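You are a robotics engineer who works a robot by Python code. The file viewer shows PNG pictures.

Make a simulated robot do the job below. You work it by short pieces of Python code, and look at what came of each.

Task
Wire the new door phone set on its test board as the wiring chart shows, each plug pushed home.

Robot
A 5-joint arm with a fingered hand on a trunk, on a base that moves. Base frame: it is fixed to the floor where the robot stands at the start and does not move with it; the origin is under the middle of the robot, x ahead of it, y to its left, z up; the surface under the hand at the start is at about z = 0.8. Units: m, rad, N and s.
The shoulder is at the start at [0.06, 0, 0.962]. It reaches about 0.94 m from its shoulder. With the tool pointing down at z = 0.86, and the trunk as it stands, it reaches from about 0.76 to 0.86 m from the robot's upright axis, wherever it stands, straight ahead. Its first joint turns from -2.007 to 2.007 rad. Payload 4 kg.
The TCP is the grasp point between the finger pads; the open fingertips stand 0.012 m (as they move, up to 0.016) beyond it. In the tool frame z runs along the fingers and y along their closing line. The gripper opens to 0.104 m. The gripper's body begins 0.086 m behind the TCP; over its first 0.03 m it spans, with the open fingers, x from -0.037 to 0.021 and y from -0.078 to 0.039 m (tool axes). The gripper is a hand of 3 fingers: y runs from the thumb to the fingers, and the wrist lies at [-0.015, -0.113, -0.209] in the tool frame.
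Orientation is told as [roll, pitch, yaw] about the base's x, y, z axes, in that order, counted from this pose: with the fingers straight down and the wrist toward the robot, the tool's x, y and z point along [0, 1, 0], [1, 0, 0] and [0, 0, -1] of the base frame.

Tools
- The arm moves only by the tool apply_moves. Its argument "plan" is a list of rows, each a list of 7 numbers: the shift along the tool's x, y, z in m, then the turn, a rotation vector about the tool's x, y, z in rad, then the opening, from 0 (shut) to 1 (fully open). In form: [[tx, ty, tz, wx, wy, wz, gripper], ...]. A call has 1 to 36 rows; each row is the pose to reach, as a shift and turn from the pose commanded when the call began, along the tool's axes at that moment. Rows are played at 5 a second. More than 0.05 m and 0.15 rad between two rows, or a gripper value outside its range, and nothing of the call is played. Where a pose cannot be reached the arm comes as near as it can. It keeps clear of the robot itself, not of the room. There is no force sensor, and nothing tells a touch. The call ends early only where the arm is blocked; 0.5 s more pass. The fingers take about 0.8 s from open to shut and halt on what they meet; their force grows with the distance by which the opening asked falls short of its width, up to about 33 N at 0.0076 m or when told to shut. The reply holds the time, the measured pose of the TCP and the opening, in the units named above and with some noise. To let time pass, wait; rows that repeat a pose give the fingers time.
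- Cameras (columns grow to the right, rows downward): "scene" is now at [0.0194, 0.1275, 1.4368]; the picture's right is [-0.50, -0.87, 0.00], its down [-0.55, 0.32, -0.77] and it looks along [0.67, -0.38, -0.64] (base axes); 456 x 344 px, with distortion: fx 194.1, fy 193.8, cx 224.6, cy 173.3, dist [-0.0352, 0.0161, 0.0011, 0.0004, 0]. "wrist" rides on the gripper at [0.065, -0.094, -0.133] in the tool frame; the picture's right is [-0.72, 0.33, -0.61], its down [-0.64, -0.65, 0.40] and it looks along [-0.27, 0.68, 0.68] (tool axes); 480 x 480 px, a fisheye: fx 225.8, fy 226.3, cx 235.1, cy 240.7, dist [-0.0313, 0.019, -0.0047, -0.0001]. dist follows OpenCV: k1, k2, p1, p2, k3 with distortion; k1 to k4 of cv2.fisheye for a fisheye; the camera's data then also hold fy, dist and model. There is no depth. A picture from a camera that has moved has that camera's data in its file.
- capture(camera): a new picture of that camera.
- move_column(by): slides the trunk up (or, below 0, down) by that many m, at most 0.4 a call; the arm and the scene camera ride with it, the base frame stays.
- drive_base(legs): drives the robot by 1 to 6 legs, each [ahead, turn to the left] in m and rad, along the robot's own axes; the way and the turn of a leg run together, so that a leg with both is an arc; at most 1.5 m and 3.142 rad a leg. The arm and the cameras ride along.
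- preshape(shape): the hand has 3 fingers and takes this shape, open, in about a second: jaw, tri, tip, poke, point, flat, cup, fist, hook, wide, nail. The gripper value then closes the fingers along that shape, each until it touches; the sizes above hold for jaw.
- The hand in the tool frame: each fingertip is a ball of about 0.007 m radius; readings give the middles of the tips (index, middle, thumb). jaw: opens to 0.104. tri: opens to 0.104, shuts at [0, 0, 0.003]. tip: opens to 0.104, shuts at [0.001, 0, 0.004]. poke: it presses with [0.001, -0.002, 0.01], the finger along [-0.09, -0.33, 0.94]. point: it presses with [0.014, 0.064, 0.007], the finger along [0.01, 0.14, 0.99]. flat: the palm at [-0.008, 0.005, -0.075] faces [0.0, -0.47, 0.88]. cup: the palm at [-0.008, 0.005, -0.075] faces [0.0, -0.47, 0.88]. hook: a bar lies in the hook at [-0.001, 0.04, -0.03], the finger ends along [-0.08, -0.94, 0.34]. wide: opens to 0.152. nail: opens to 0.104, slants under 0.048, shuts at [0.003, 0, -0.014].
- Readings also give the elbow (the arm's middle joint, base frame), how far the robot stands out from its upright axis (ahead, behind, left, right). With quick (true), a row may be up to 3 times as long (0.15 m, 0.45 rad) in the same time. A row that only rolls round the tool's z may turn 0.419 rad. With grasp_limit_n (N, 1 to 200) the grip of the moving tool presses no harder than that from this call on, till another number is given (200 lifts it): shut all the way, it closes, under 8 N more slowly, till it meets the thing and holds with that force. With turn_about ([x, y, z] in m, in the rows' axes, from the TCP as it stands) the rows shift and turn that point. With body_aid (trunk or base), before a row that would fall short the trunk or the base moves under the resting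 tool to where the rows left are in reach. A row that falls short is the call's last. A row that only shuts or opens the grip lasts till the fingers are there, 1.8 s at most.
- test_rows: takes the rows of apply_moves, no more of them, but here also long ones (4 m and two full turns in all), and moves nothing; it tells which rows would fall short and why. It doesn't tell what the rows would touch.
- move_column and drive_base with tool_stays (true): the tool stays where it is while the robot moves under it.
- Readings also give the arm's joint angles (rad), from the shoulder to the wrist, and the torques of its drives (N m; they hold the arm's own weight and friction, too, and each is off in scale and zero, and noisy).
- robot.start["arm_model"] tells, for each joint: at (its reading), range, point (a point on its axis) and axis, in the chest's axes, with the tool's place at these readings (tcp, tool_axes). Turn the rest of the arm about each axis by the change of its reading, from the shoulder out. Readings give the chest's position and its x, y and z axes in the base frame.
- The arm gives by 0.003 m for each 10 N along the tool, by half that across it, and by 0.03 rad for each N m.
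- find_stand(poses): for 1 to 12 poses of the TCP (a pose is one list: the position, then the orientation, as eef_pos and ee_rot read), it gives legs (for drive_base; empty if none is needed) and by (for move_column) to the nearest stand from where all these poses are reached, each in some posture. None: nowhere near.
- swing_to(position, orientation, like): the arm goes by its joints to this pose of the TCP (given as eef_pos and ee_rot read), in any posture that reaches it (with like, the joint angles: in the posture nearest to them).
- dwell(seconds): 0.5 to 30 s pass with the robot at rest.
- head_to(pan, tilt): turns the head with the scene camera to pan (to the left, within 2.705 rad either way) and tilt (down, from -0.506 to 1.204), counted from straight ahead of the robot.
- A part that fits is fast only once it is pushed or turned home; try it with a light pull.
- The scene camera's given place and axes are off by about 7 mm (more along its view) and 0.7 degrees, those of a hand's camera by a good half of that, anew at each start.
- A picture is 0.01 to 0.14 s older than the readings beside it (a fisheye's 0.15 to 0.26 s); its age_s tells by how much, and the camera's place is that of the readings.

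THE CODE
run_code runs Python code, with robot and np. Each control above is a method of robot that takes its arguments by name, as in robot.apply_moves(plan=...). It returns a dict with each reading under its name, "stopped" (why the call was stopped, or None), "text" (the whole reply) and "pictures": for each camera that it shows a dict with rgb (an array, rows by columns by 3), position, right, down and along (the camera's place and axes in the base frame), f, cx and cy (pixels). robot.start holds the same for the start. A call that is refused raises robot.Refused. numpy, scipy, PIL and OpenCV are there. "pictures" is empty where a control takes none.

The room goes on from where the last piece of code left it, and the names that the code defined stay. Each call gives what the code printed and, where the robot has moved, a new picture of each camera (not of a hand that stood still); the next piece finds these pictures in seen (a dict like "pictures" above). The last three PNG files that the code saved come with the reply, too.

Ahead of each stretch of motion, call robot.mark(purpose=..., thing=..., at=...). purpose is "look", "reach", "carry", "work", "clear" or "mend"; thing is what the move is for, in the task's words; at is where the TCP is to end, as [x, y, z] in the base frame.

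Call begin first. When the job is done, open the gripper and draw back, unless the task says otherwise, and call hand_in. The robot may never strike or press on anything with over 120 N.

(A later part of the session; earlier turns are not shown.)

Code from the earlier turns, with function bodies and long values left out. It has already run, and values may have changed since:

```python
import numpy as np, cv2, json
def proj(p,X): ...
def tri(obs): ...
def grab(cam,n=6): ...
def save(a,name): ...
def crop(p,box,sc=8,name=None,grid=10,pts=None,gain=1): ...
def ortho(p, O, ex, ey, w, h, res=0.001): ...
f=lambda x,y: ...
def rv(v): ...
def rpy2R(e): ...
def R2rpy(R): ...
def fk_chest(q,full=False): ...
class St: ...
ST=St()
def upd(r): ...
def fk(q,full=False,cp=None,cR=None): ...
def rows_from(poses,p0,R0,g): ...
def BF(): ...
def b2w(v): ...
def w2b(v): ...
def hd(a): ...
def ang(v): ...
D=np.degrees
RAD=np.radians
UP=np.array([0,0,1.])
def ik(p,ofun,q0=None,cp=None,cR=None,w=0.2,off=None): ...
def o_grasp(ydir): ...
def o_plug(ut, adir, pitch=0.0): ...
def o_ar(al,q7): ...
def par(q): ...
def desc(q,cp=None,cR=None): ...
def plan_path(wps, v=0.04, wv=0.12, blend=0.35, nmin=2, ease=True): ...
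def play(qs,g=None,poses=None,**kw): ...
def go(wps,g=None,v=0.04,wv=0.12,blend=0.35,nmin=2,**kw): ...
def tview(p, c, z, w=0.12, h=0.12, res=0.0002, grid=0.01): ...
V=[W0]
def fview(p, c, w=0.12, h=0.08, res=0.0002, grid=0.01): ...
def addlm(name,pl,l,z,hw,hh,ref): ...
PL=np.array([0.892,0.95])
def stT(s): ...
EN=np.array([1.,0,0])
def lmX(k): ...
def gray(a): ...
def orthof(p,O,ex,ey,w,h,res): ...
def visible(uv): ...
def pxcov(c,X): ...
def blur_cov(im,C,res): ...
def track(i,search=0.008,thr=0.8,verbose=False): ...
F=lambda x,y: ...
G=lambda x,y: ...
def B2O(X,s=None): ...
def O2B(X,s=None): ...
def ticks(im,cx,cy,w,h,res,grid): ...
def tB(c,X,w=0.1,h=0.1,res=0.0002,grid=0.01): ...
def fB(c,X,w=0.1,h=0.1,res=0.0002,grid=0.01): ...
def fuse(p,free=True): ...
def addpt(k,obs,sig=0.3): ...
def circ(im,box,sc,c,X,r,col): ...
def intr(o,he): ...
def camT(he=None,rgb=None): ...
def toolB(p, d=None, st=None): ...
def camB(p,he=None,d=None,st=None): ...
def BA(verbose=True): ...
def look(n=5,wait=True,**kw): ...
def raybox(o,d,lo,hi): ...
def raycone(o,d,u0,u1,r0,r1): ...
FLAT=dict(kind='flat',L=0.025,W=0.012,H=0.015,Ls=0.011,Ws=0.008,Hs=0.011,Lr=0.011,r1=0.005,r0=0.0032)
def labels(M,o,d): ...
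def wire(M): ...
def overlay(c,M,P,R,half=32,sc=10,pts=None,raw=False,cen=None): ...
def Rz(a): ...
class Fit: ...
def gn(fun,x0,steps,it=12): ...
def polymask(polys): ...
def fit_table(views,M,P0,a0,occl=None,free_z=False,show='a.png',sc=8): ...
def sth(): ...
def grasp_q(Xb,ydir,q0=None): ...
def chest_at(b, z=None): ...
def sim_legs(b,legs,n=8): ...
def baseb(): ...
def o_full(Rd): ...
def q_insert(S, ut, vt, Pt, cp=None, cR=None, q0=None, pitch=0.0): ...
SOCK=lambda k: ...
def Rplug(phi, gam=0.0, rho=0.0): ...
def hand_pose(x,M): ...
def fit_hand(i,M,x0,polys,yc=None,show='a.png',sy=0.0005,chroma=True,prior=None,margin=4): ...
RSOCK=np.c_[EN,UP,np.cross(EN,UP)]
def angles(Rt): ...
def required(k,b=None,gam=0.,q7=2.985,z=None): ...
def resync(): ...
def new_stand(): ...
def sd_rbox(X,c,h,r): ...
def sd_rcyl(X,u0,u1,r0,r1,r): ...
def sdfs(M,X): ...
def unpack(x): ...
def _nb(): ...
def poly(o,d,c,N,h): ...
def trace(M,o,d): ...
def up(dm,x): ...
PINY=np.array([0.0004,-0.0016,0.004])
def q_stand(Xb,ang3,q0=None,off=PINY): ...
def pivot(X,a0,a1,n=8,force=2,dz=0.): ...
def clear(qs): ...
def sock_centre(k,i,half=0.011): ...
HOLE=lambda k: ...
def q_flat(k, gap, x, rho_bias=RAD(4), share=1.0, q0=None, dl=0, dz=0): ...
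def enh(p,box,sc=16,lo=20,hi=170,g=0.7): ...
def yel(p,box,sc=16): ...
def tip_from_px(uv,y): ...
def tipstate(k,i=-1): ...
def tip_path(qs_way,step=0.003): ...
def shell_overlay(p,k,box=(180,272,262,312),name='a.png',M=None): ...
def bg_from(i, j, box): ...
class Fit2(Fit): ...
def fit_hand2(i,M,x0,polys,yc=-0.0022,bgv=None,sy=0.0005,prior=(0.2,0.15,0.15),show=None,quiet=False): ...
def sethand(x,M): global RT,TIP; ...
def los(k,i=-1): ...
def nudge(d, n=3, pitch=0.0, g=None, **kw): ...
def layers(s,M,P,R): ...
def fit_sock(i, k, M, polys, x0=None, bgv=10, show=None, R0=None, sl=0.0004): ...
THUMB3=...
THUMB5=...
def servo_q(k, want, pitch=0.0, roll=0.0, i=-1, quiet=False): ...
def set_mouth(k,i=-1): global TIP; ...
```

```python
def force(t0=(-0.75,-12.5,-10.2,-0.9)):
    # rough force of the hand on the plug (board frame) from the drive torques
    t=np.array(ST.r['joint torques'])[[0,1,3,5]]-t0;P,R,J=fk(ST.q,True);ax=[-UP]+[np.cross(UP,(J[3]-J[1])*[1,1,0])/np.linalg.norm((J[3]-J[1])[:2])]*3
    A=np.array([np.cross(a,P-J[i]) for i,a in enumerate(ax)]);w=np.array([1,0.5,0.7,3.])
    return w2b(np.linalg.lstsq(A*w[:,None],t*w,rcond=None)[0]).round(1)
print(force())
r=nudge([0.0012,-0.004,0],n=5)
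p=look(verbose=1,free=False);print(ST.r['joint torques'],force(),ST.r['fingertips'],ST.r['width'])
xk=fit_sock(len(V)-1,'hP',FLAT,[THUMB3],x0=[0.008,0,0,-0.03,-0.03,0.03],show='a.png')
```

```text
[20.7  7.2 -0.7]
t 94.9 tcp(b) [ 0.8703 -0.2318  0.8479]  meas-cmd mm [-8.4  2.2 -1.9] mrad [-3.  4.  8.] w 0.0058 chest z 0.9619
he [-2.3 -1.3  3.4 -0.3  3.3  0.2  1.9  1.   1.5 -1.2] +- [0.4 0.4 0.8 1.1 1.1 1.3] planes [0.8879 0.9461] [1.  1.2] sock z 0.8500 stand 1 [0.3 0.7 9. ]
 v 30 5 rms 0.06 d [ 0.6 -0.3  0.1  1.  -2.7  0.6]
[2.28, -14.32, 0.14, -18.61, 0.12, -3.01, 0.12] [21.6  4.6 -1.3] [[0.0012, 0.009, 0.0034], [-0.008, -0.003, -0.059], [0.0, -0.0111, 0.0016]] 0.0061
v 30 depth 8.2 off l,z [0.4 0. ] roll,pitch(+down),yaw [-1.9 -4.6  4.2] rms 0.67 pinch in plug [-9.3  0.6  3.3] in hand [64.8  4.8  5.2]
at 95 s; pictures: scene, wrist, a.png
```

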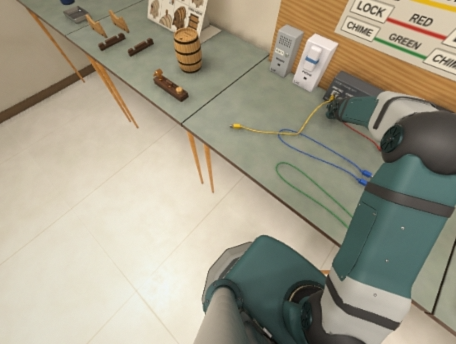

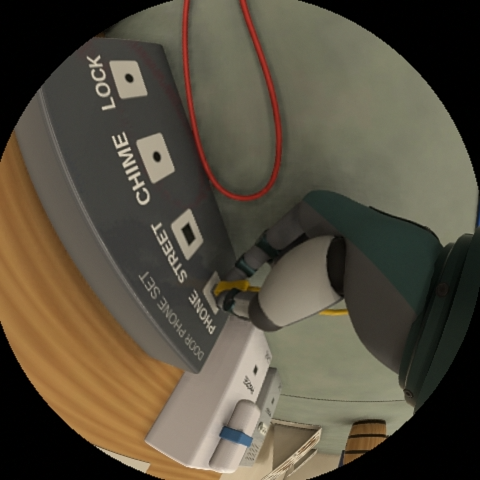

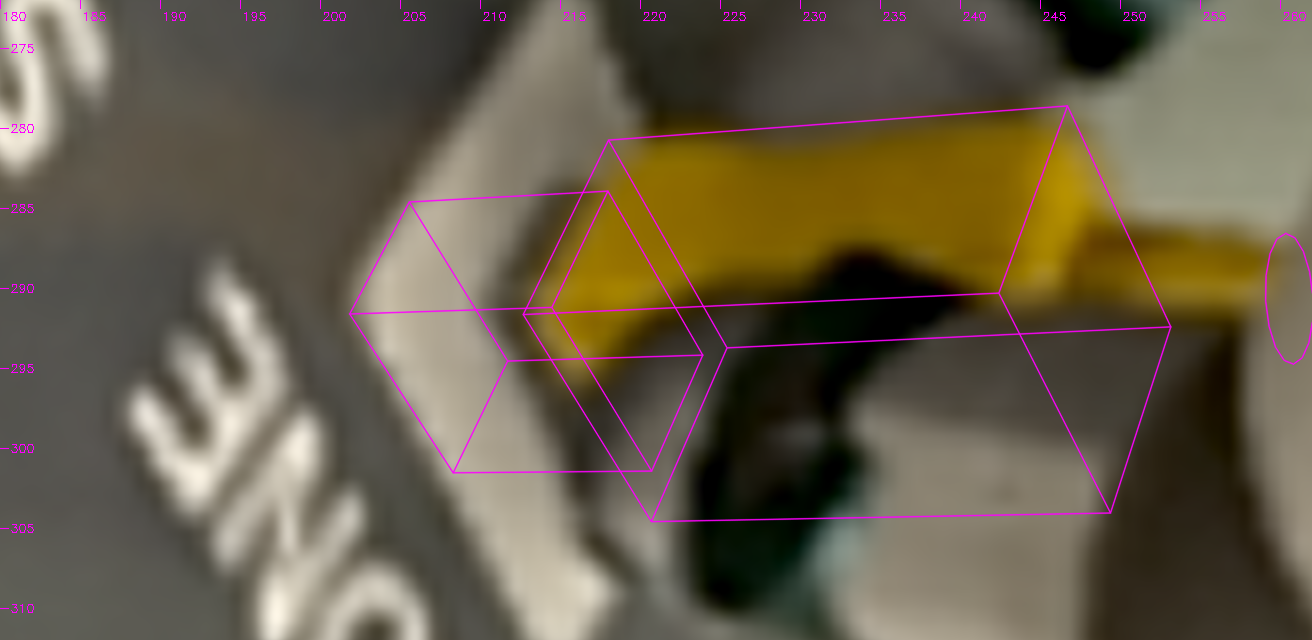

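```python
r=nudge([0.006,-0.0035,0.0007],n=6,grasp_limit_n=33)
p=look(verbose=1,free=False);print(ST.r['joint torques'],force(),ST.r['fingertips'],ST.r['width'])
xk=fit_sock(len(V)-1,'hP',FLAT,[THUMB3],x0=[0.011,0,0,-0.03,-0.03,0.03],show='a.png')
save(enh(p,(180,262,262,322),hi=200),'b.png')
```

```text
t 96.9 tcp(b) [ 0.872  -0.2334  0.8489]  meas-cmd mm [-12.6   4.   -1.6] mrad [-2.  6.  8.] w 0.0050 chest z 0.9616
he [-2.3 -1.3  3.4 -0.3  3.3  0.2  1.9  1.1  1.5 -1.2] +- [0.4 0.4 0.8 1.1 1.1 1.3] planes [0.8878 0.9461] [1.  1.2] sock z 0.8500 stand 1 [0.3 0.7 9. ]
 v 31 5 rms 0.06 d [ 0.4 -0.1  0.1 -0.9 -1.8  0.6]
[6.2, -14.53, 0.2, -21.02, 0.1, -3.86, 0.28] [31.7  3.1 -2.3] [[0.0007, 0.0098, 0.0037], [-0.008, -0.003, -0.059], [-0.0028, -0.0105, 0.0025]] 0.005
v 31 depth 8.3 off l,z [0.4 0.5] roll,pitch(+down),yaw [-1.1 -4.3  5.2] rms 0.64 pinch in plug [-7.7  0.6  4.2] in hand [66.1  4.7  5.8]
at 97 s; pictures: scene, wrist, a.png, b.png
```

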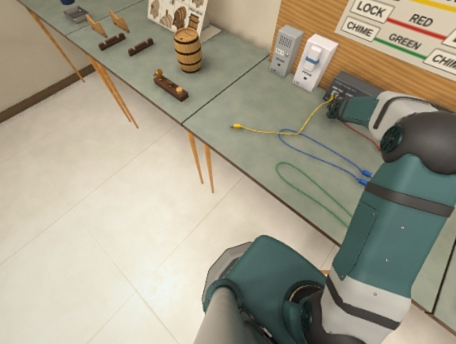

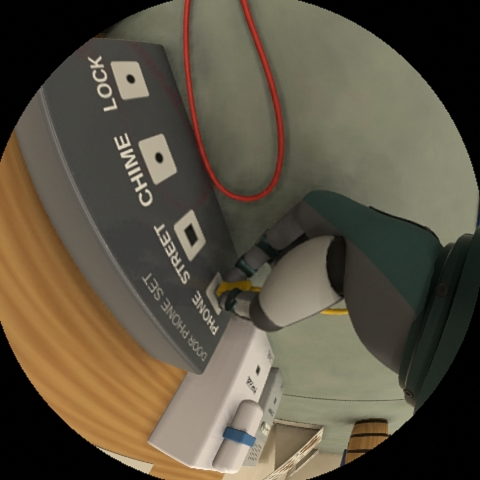

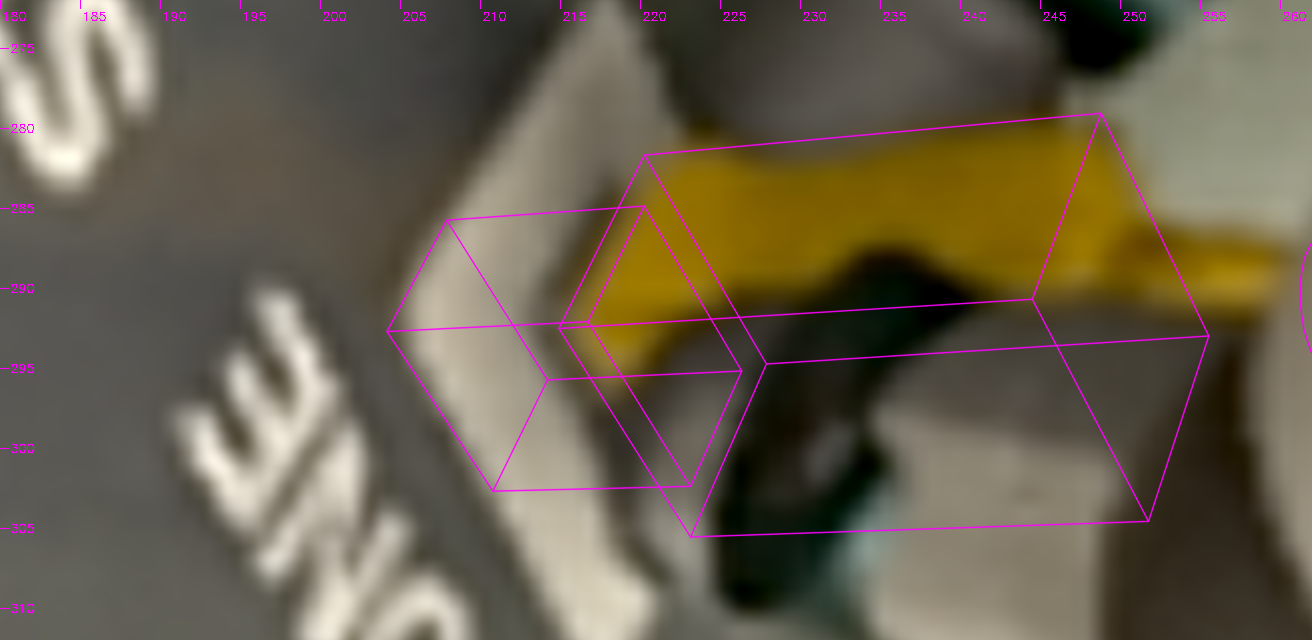

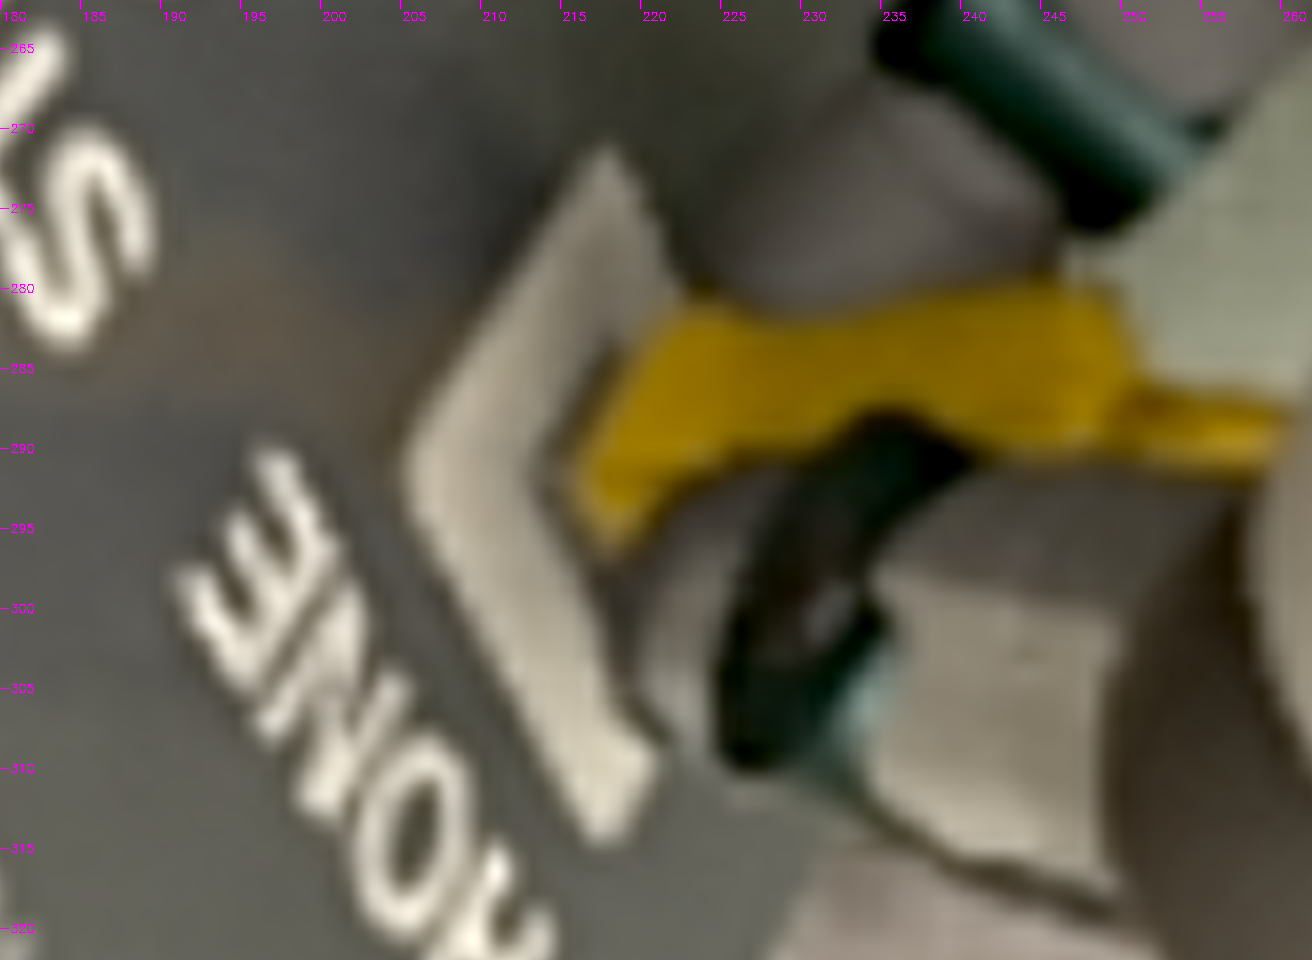

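```python
back=np.array([-0.0132,0.0042,-0.0013])
ds=[back*s for s in(0.3,0.65,1,1,1,1)]+[back+np.array([-0.007,0.002,0.0005])*s for s in(0.35,0.75,1)]
r=nudge(ds,g=[0,0,0,0.1,0.19,0.19,0.19,0.19,0.19])
p=look(verbose=1);print(ST.r['joint torques'],force(),ST.r['fingertips'],ST.r['width'])
THO=[(209,310),(212,301),(218,297),(229,296),(236,298),(262,296),(262,345),(205,345)];IDO=[(226,275),(232,262),(252,262),(252,279),(236,281),(229,280)]
xk=fit_sock(len(V)-1,'hP',FLAT,[THO,IDO],x0=[0.008,0,0,-0.0,-0.03,0.03],show='a.png')
save(enh(p,(180,262,262,322),hi=200),'b.png')
```

```text
t 100.2 tcp(b) [ 0.8641 -0.2316  0.8497]  meas-cmd mm [-0.4 -0.2  0. ] mrad [-0.  2. -4.] w 0.0218 chest z 0.9619
he [-2.3 -1.3  3.4 -0.3  3.2  0.   1.9  1.1  1.4 -1.3] +- [0.4 0.4 0.8 1.1 1.1 1.3] planes [0.8879 0.9461] [1.  1.2] sock z 0.8500 stand 1 [0.3 0.7 9. ]
 v 32 5 rms 0.04 d [-0.2  0.2  0.3 -0.6 -1.1  0.4]
[-0.6, -12.24, 0.31, -10.55, 0.07, -0.89, 0.03] [ 1.2  0.3 -0.6] [[-0.0006, 0.0166, 0.0041], [-0.0091, -0.0038, -0.0477], [0.0005, -0.018, 0.0034]] 0.0218
v 32 depth 6.6 off l,z [0.2 0. ] roll,pitch(+down),yaw [0.  5.8 7.7] rms 0.65 pinch in plug [-14.3  -1.3   0.4] in hand [69.2 -5.1  7.4]
at 101 s; pictures: scene, wrist, a.png, b.png
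```

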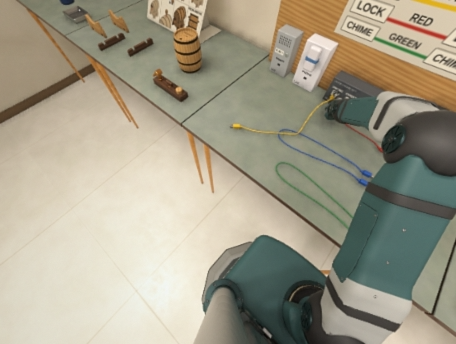

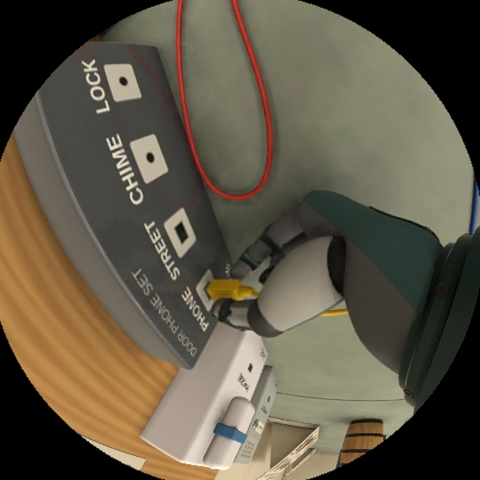

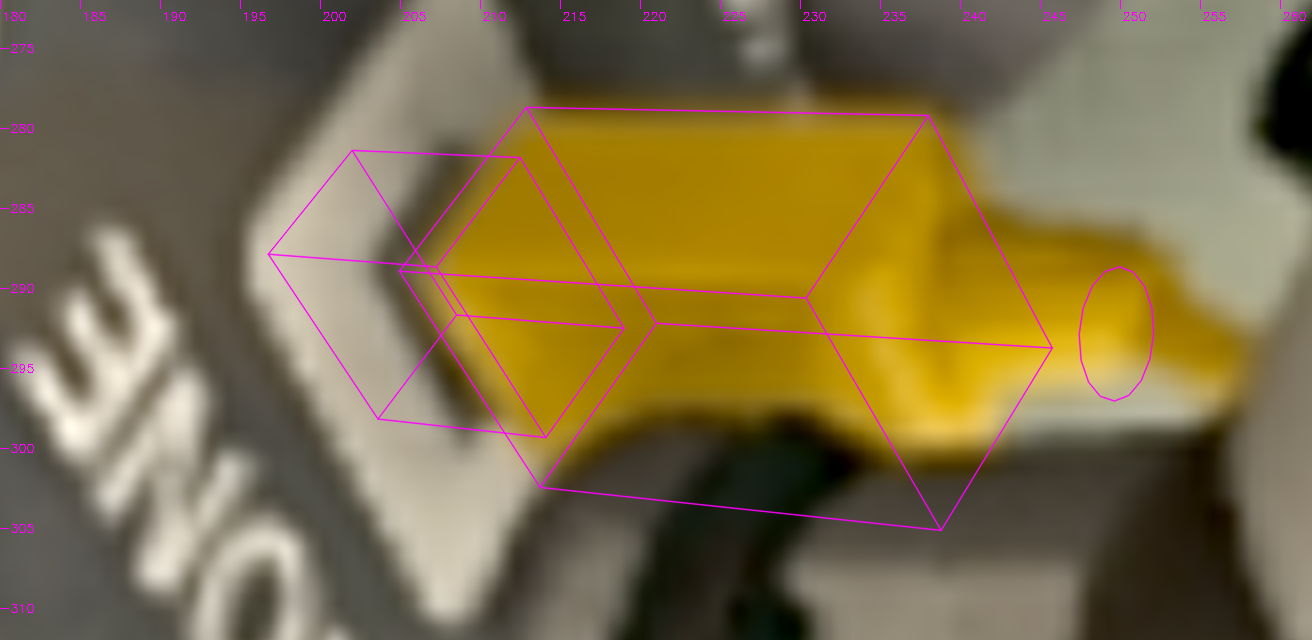

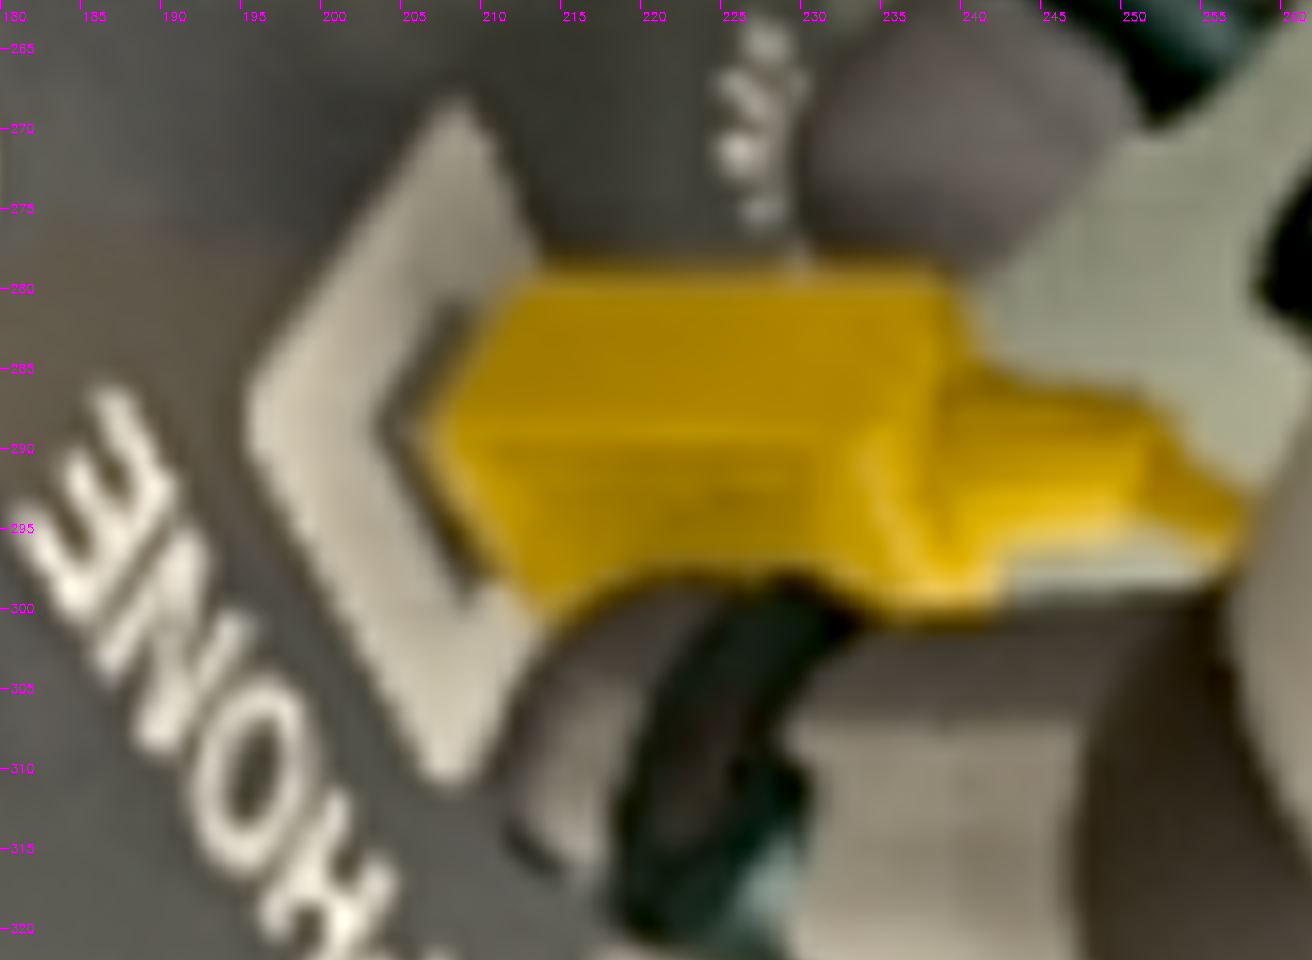

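```python
def fit_sock(i,k,M,polys,x0=None,bgv=10,show=None,R0=None,sl=0.0003,sa=0.25,deg=0.02):
    # deg: prior on the turn that the camera cannot see well (along its line of sight)
    c=camB(V[i]);H=HOLE(k);occ=polymask(polys);R0=RSOCK if R0 is None else R0
    d=H-c['position'];w=np.array([-d[2],d[1]]);w/=np.linalg.norm(w)
    def pose(x):
        R=rv(x[3:6])@R0;return M,H+[0,x[1],x[2]]+R[:,0]*(x[0]-M['Ls']),R
    x=np.array([0.002,0,0,0,0,0.] if x0 is None else x0,float)
    for rep in range(2):
        f=Fit2(c,*pose(x),occl=occ,margin=3);f.clip=(EN,PL[0]);f.setup(*pose(x),bg=bg_from(i,bgv,f.box))
        x,e=gn(lambda x:np.r_[f.res(*pose(x)),4*x[1:3]/sl,4*x[3:6]/sa,4*(x[4:6]@w)/deg,0 if M['kind']=='flat' else 400*x[3]],x,[3e-4]*3+[0.025,0.015,0.015],it=12)
    tp,tR=toolB(V[i]);_,P,R=pose(x);pin=R.T@(tp+tR@PINY-P)
    print('v',i,'depth %.1f'%(x[0]*1e3),'off l,z',(x[1:3]*1e3).round(1),'roll,pitch(+down),yaw',D(x[3:]).round(1),'rms %.2f'%e,'pinch in plug',(pin*1e3).round(1),'pinch-hole',((tp+tR@PINY-H)*1e3).round(1))
    if show:
        box=(180,268,262,312);im=enh(V[i],box,hi=200);im0=im.copy()
        for a,b in wire(M):
            uv=(proj(c,[P+R@a,P+R@b])-box[:2])*16;cv2.line(im,tuple(np.round(uv[0]*16).astype(int)),tuple(np.round(uv[1]*16).astype(int)),(255,0,255),1,cv2.LINE_AA,4)
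        save(np.vstack([im0,im]),show)
    return x
xk=fit_sock(32,'hP',FLAT,[THO,IDO],x0=[0.008,0,0,0,0,0],show='a.png',deg=0.005)
for i,T in((24,THUMB5),(25,THUMB5),(26,THUMB5),(27,THUMB5),(28,THUMB3),(29,THUMB3),(30,THUMB3),(31,THUMB3)):
    tp,tR=toolB(V[i]);print(i,'pinch-hole',((tp+tR@PINY-HOLE('hP'))*1e3).round(1))
```

```text
v 32 depth 8.6 off l,z [ 0.2 -0. ] roll,pitch(+down),yaw [-2.7 -1.1  1.2] rms 0.73 pinch in plug [-16.1   1.    2.6] pinch-hole [-19.5  -2.8   0.8]
24 pinch-hole [-23.7  -5.8  -2.7]
25 pinch-hole [-21.9  -5.   -2.3]
26 pinch-hole [-19.8  -5.2  -1.4]
27 pinch-hole [-19.2  -2.7  -1.6]
28 pinch-hole [-16.   -3.   -0.5]
29 pinch-hole [-13.7  -2.8  -0.2]
30 pinch-hole [-12.8  -3.8  -0.3]
31 pinch-hole [-10.9  -4.9   0.4]
at 101 s; pictures: a.png
```

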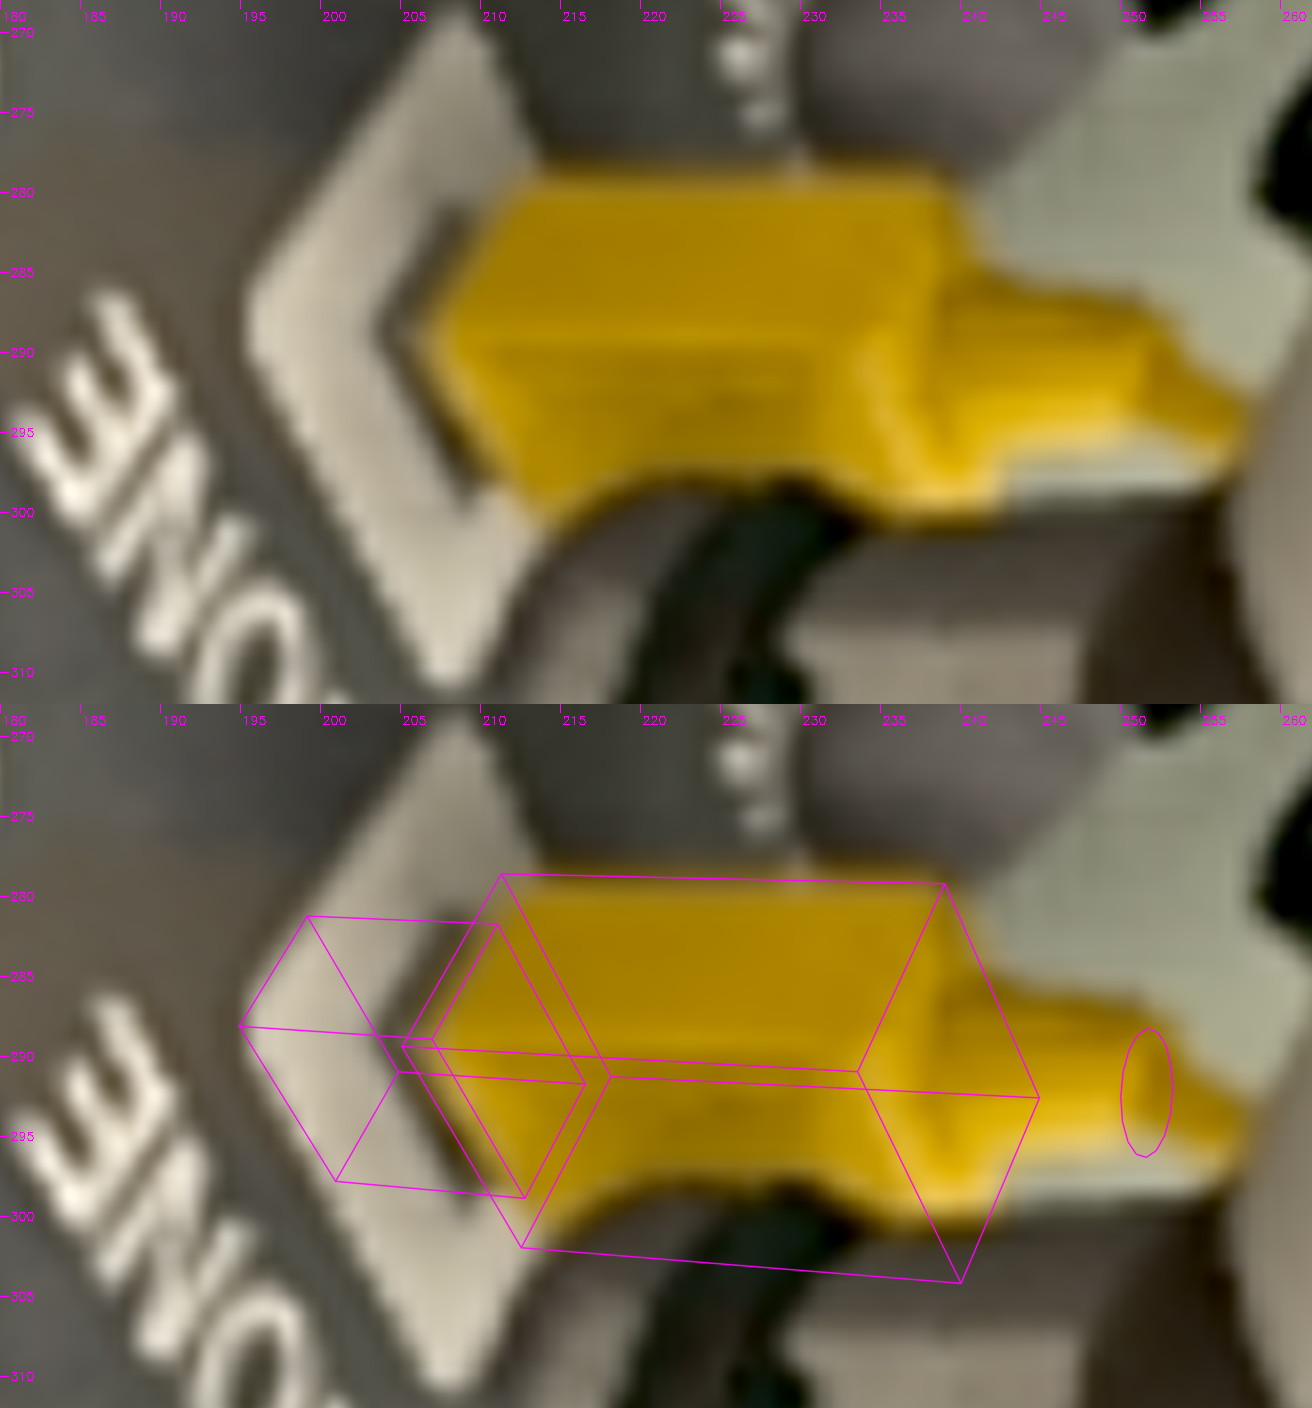

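```python
set_mouth('hP')
d=np.array([0,0.0035,-0.0008])
r=nudge([d*0.6,d,d],g=[0.19,0.19,0],grasp_limit_n=25)
print(force(),ST.r['fingertips'])
CMP=np.array([0.00052,-0.00024,0.00004])
r=nudge(CMP*14,n=6)
p=look(verbose=1,free=False);print(ST.r['joint torques'],force(),ST.r['fingertips'],ST.r['width'])
xk=fit_sock(len(V)-1,'hP',FLAT,[THUMB3],x0=[0.01,0,0,0,0,0],show='a.png',deg=0.005)
```

```text
t 102.6 tcp(b) [ 0.8629 -0.2264  0.8492]  meas-cmd mm [-1.7  1.7  0.3] mrad [-1.  2.  3.] w 0.0078 chest z 0.9619
[-1.1 -0.8 -0.1] [[0.0011, 0.0094, 0.0041], [-0.0095, -0.0026, -0.0532], [0.0003, -0.0114, 0.0012]]
t 104.1 tcp(b) [ 0.8649 -0.2286  0.8484]  meas-cmd mm [-6.9  2.7 -1. ] mrad [-2.  4.  2.] w 0.0078 chest z 0.9617
he [-2.3 -1.3  3.4 -0.3  3.1 -0.   1.9  1.   1.4 -1.2] +- [0.4 0.4 0.8 1.1 1.1 1.3] planes [0.8879 0.9461] [1.  1.2] sock z 0.8500 stand 1 [0.3 0.7 9. ]
 v 33 5 rms 0.03 d [-0.1  1.   0.4  1.3 -2.1  1. ]
[3.58, -12.96, 0.52, -15.18, 0.13, -2.07, 0.23] [15.3  0.2 -1.8] [[0.0011, 0.0094, 0.0041], [-0.01, -0.003, -0.0575], [-0.0008, -0.011, 0.0013]] 0.0077
v 33 depth 8.1 off l,z [0.1 0.2] roll,pitch(+down),yaw [-3.7 -3.6  3.3] rms 0.78 pinch in plug [-13.9   1.   -1.4] pinch-hole [-17.8   0.5  -0. ]
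at 105 s; pictures: scene, wrist, a.png
```

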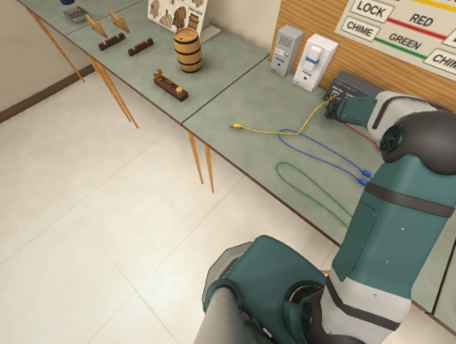

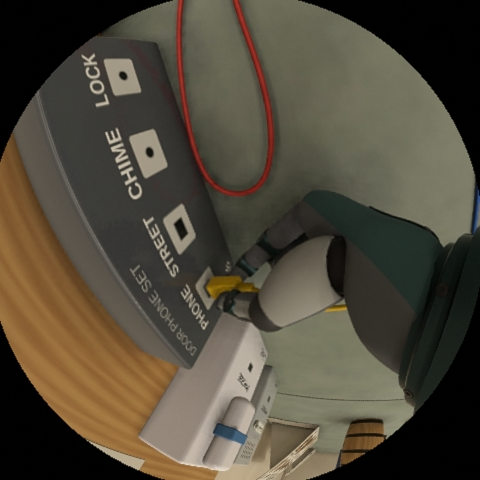

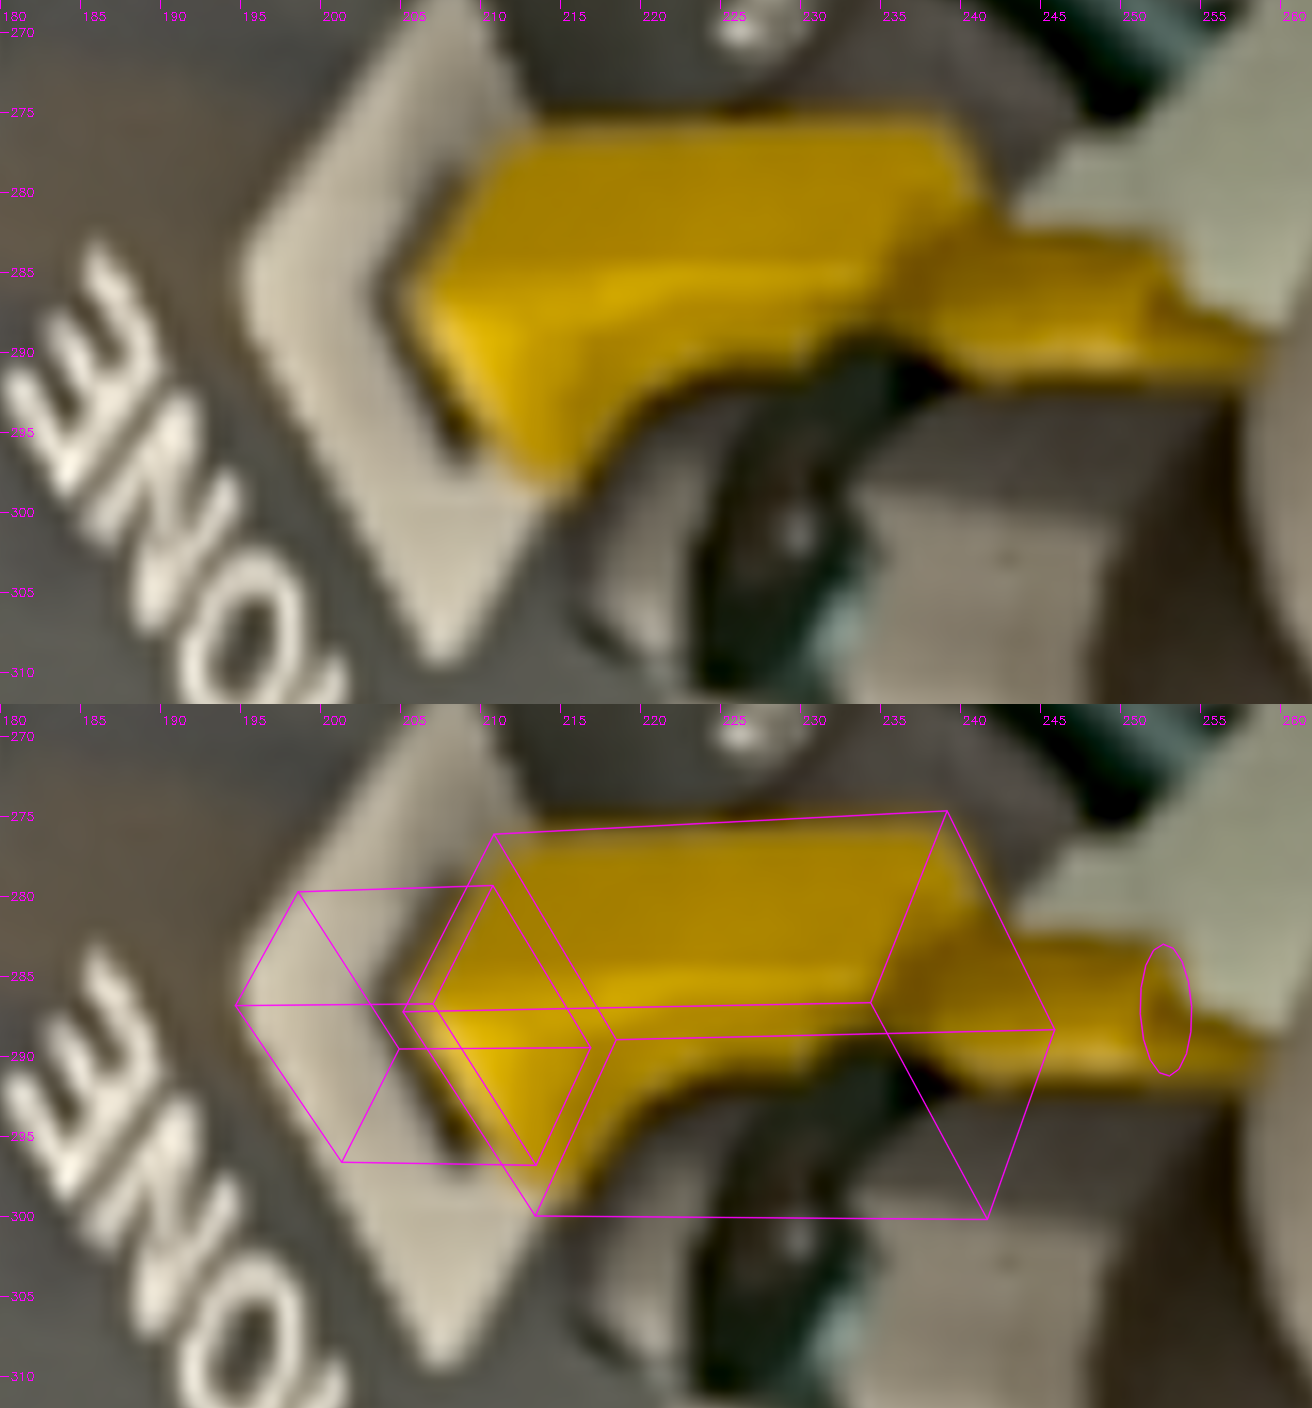

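```python
r=nudge(CMP*4+[0,0,0.003],n=6,pitch=RAD(-1))
p=look(verbose=1,free=False);print(ST.r['joint torques'],force(),ST.r['fingertips'],ST.r['width'])
xk=fit_sock(len(V)-1,'hP',FLAT,[THUMB3],x0=[0.01,0,0,0,0,0],show='a.png',deg=0.005)
```

```text
t 106.0 tcp(b) [ 0.8649 -0.2285  0.8504]  meas-cmd mm [-9.   3.7 -2.6] mrad [-4.  5.  8.] w 0.0079 chest z 0.9617
he [-2.2 -1.3  3.4 -0.3  3.1 -0.1  1.9  1.1  1.4 -1.2] +- [0.4 0.4 0.8 1.1 1.1 1.3] planes [0.8878 0.9461] [1.  1.2] sock z 0.8500 stand 1 [0.3 0.7 8.9]
 v 34 5 rms 0.04 d [ 0.4  0.7 -0.2  0.5 -1.5 -0.4]
[5.51, -15.05, -0.04, -18.44, 0.12, -3.04, 0.31] [20.3 -0.4  0.4] [[0.0011, 0.0094, 0.0041], [-0.0091, -0.0018, -0.0594], [-0.0008, -0.011, 0.0013]] 0.0079
v 34 depth 8.7 off l,z [0.1 0.1] roll,pitch(+down),yaw [-2.3 -2.7  2.6] rms 0.80 pinch in plug [-14.1   1.9  -0.8] pinch-hole [-17.5   0.1   1.1]
at 106 s; pictures: scene, wrist, a.png
```

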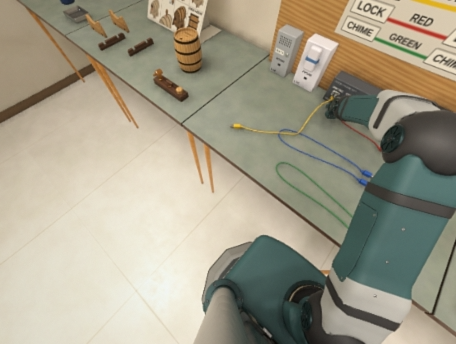

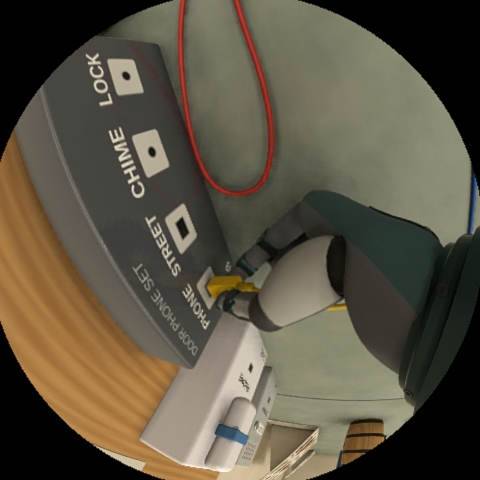

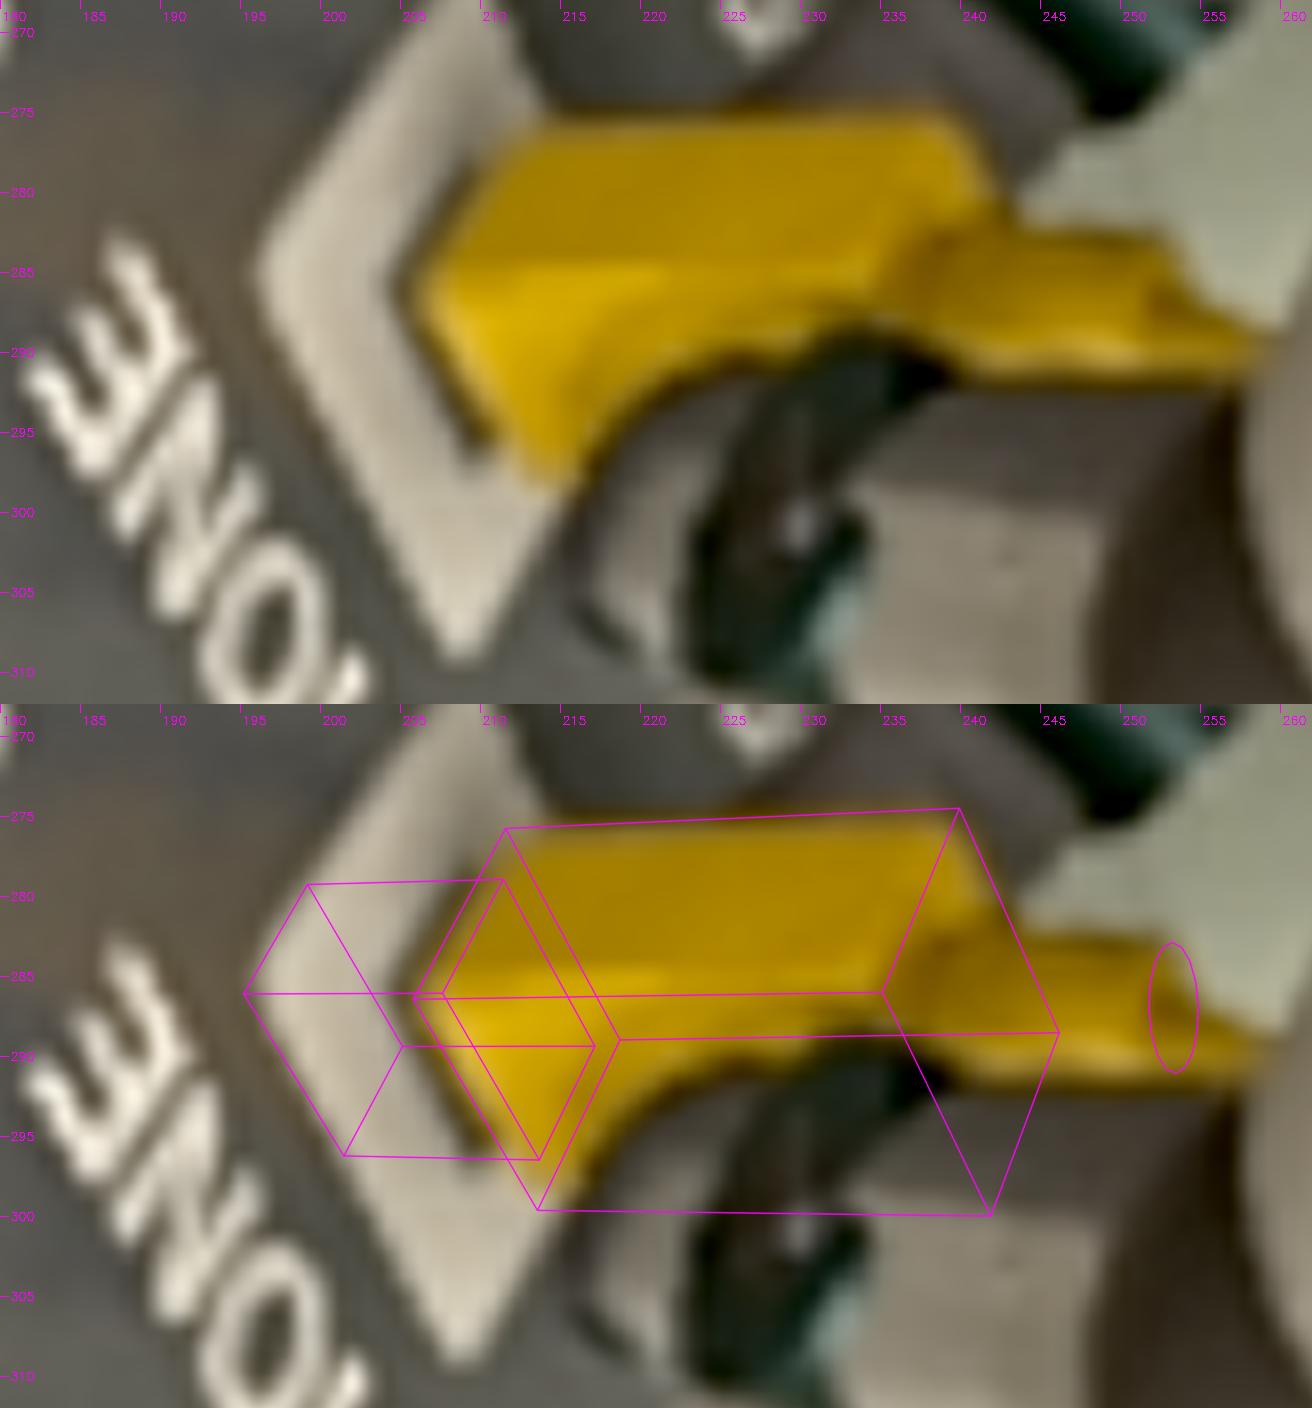

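```python
import inspect
pw=robot.capture(camera='wrist')['pictures']['wrist'];ps=robot.capture(camera='scene')['pictures']['scene']
from PIL import Image
Image.fromarray(pw['rgb']).resize((960,960),Image.LANCZOS).save('w.png')
Image.fromarray(ps['rgb']).resize((1368,1032),Image.LANCZOS).save('s.png')
print(ST.r['text'])
```

```text
t: 106.5
eef_pos: [0.8787, 0.1675, 0.8504]
ee_rot: [0.939, 1.438, -1.252]
width: 0.0079
shape: tip
fingertips: [[0.0011, 0.0094, 0.0041], [-0.0091, -0.0018, -0.0594], [-0.0008, -0.011, 0.0013]]
joint angles: [-0.447, 0.757, 0.0, 1.534, 0.0, 0.0, 3.0]
joint torques: [5.51, -15.05, -0.04, -18.44, 0.12, -3.04, 0.31]
elbow: [0.553, -0.199, 1.1848]
trunk travel left (down, up): [-0.475, 0.515]
robot x, y, heading: [0.3282, -0.4205, 0.415]
stands out: [0.758, 0.286, 0.333, 0.326]
chest position: [0.3264, -0.421, 0.9617]
chest axes: [[0.9154, 0.4025, 0.0011], [-0.4025, 0.9154, -0.0009], [-0.0014, 0.0004, 1.0]]
head pan, tilt: [0.752, 1.101]
at 106 s; pictures: w.png, s.png
```

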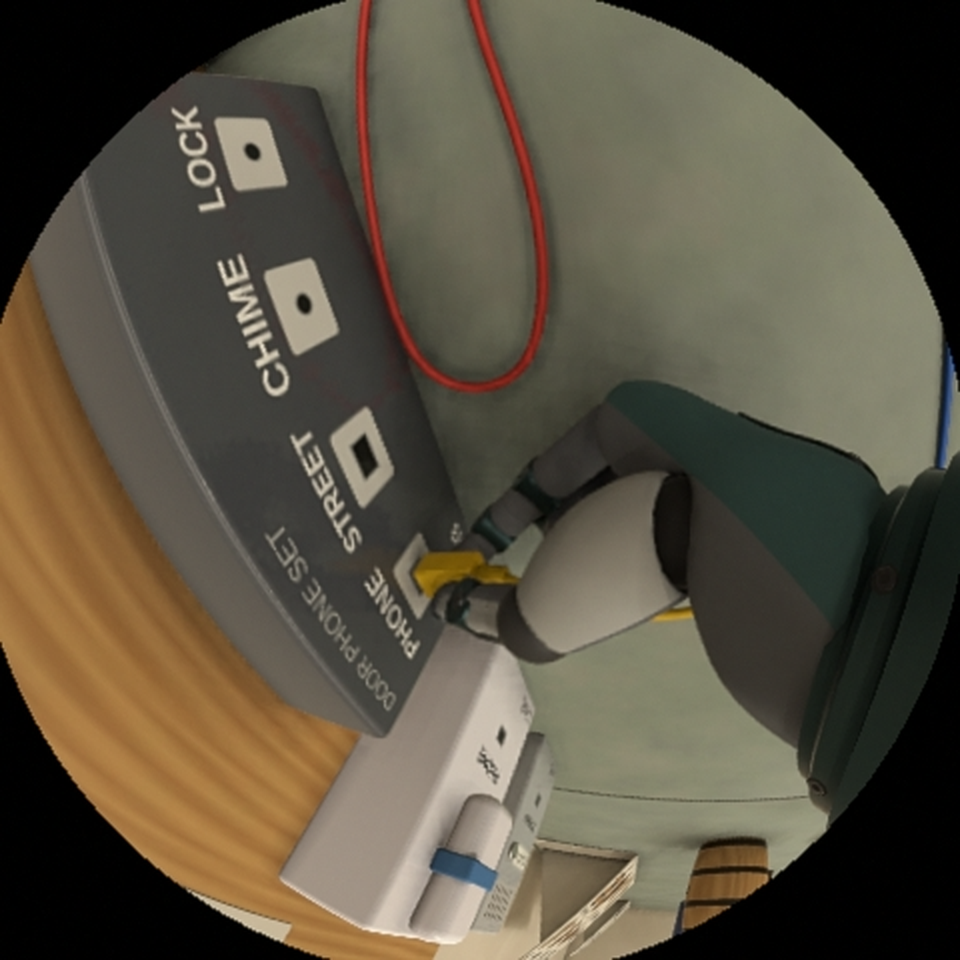

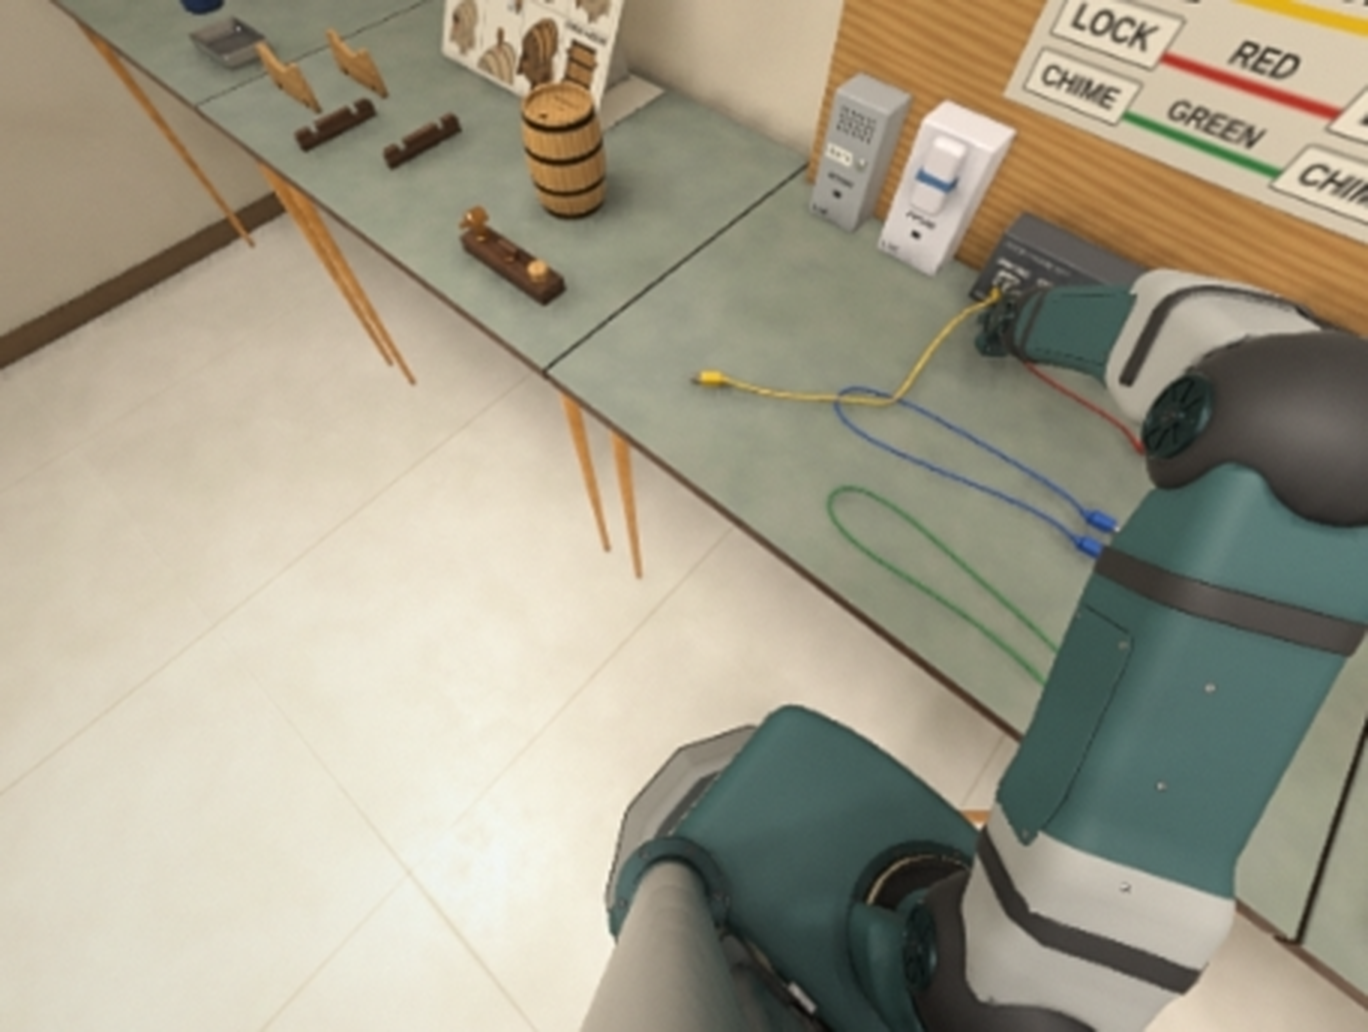

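```python
print(len(V))
box=(180,262,270,318)
save(np.vstack([np.hstack([enh(V[i],box,hi=200)[::2,::2] for i in r]) for r in ((29,30),(31,32),(33,34))]),'a.png')
```

```text
35
at 106 s; pictures: a.png
```

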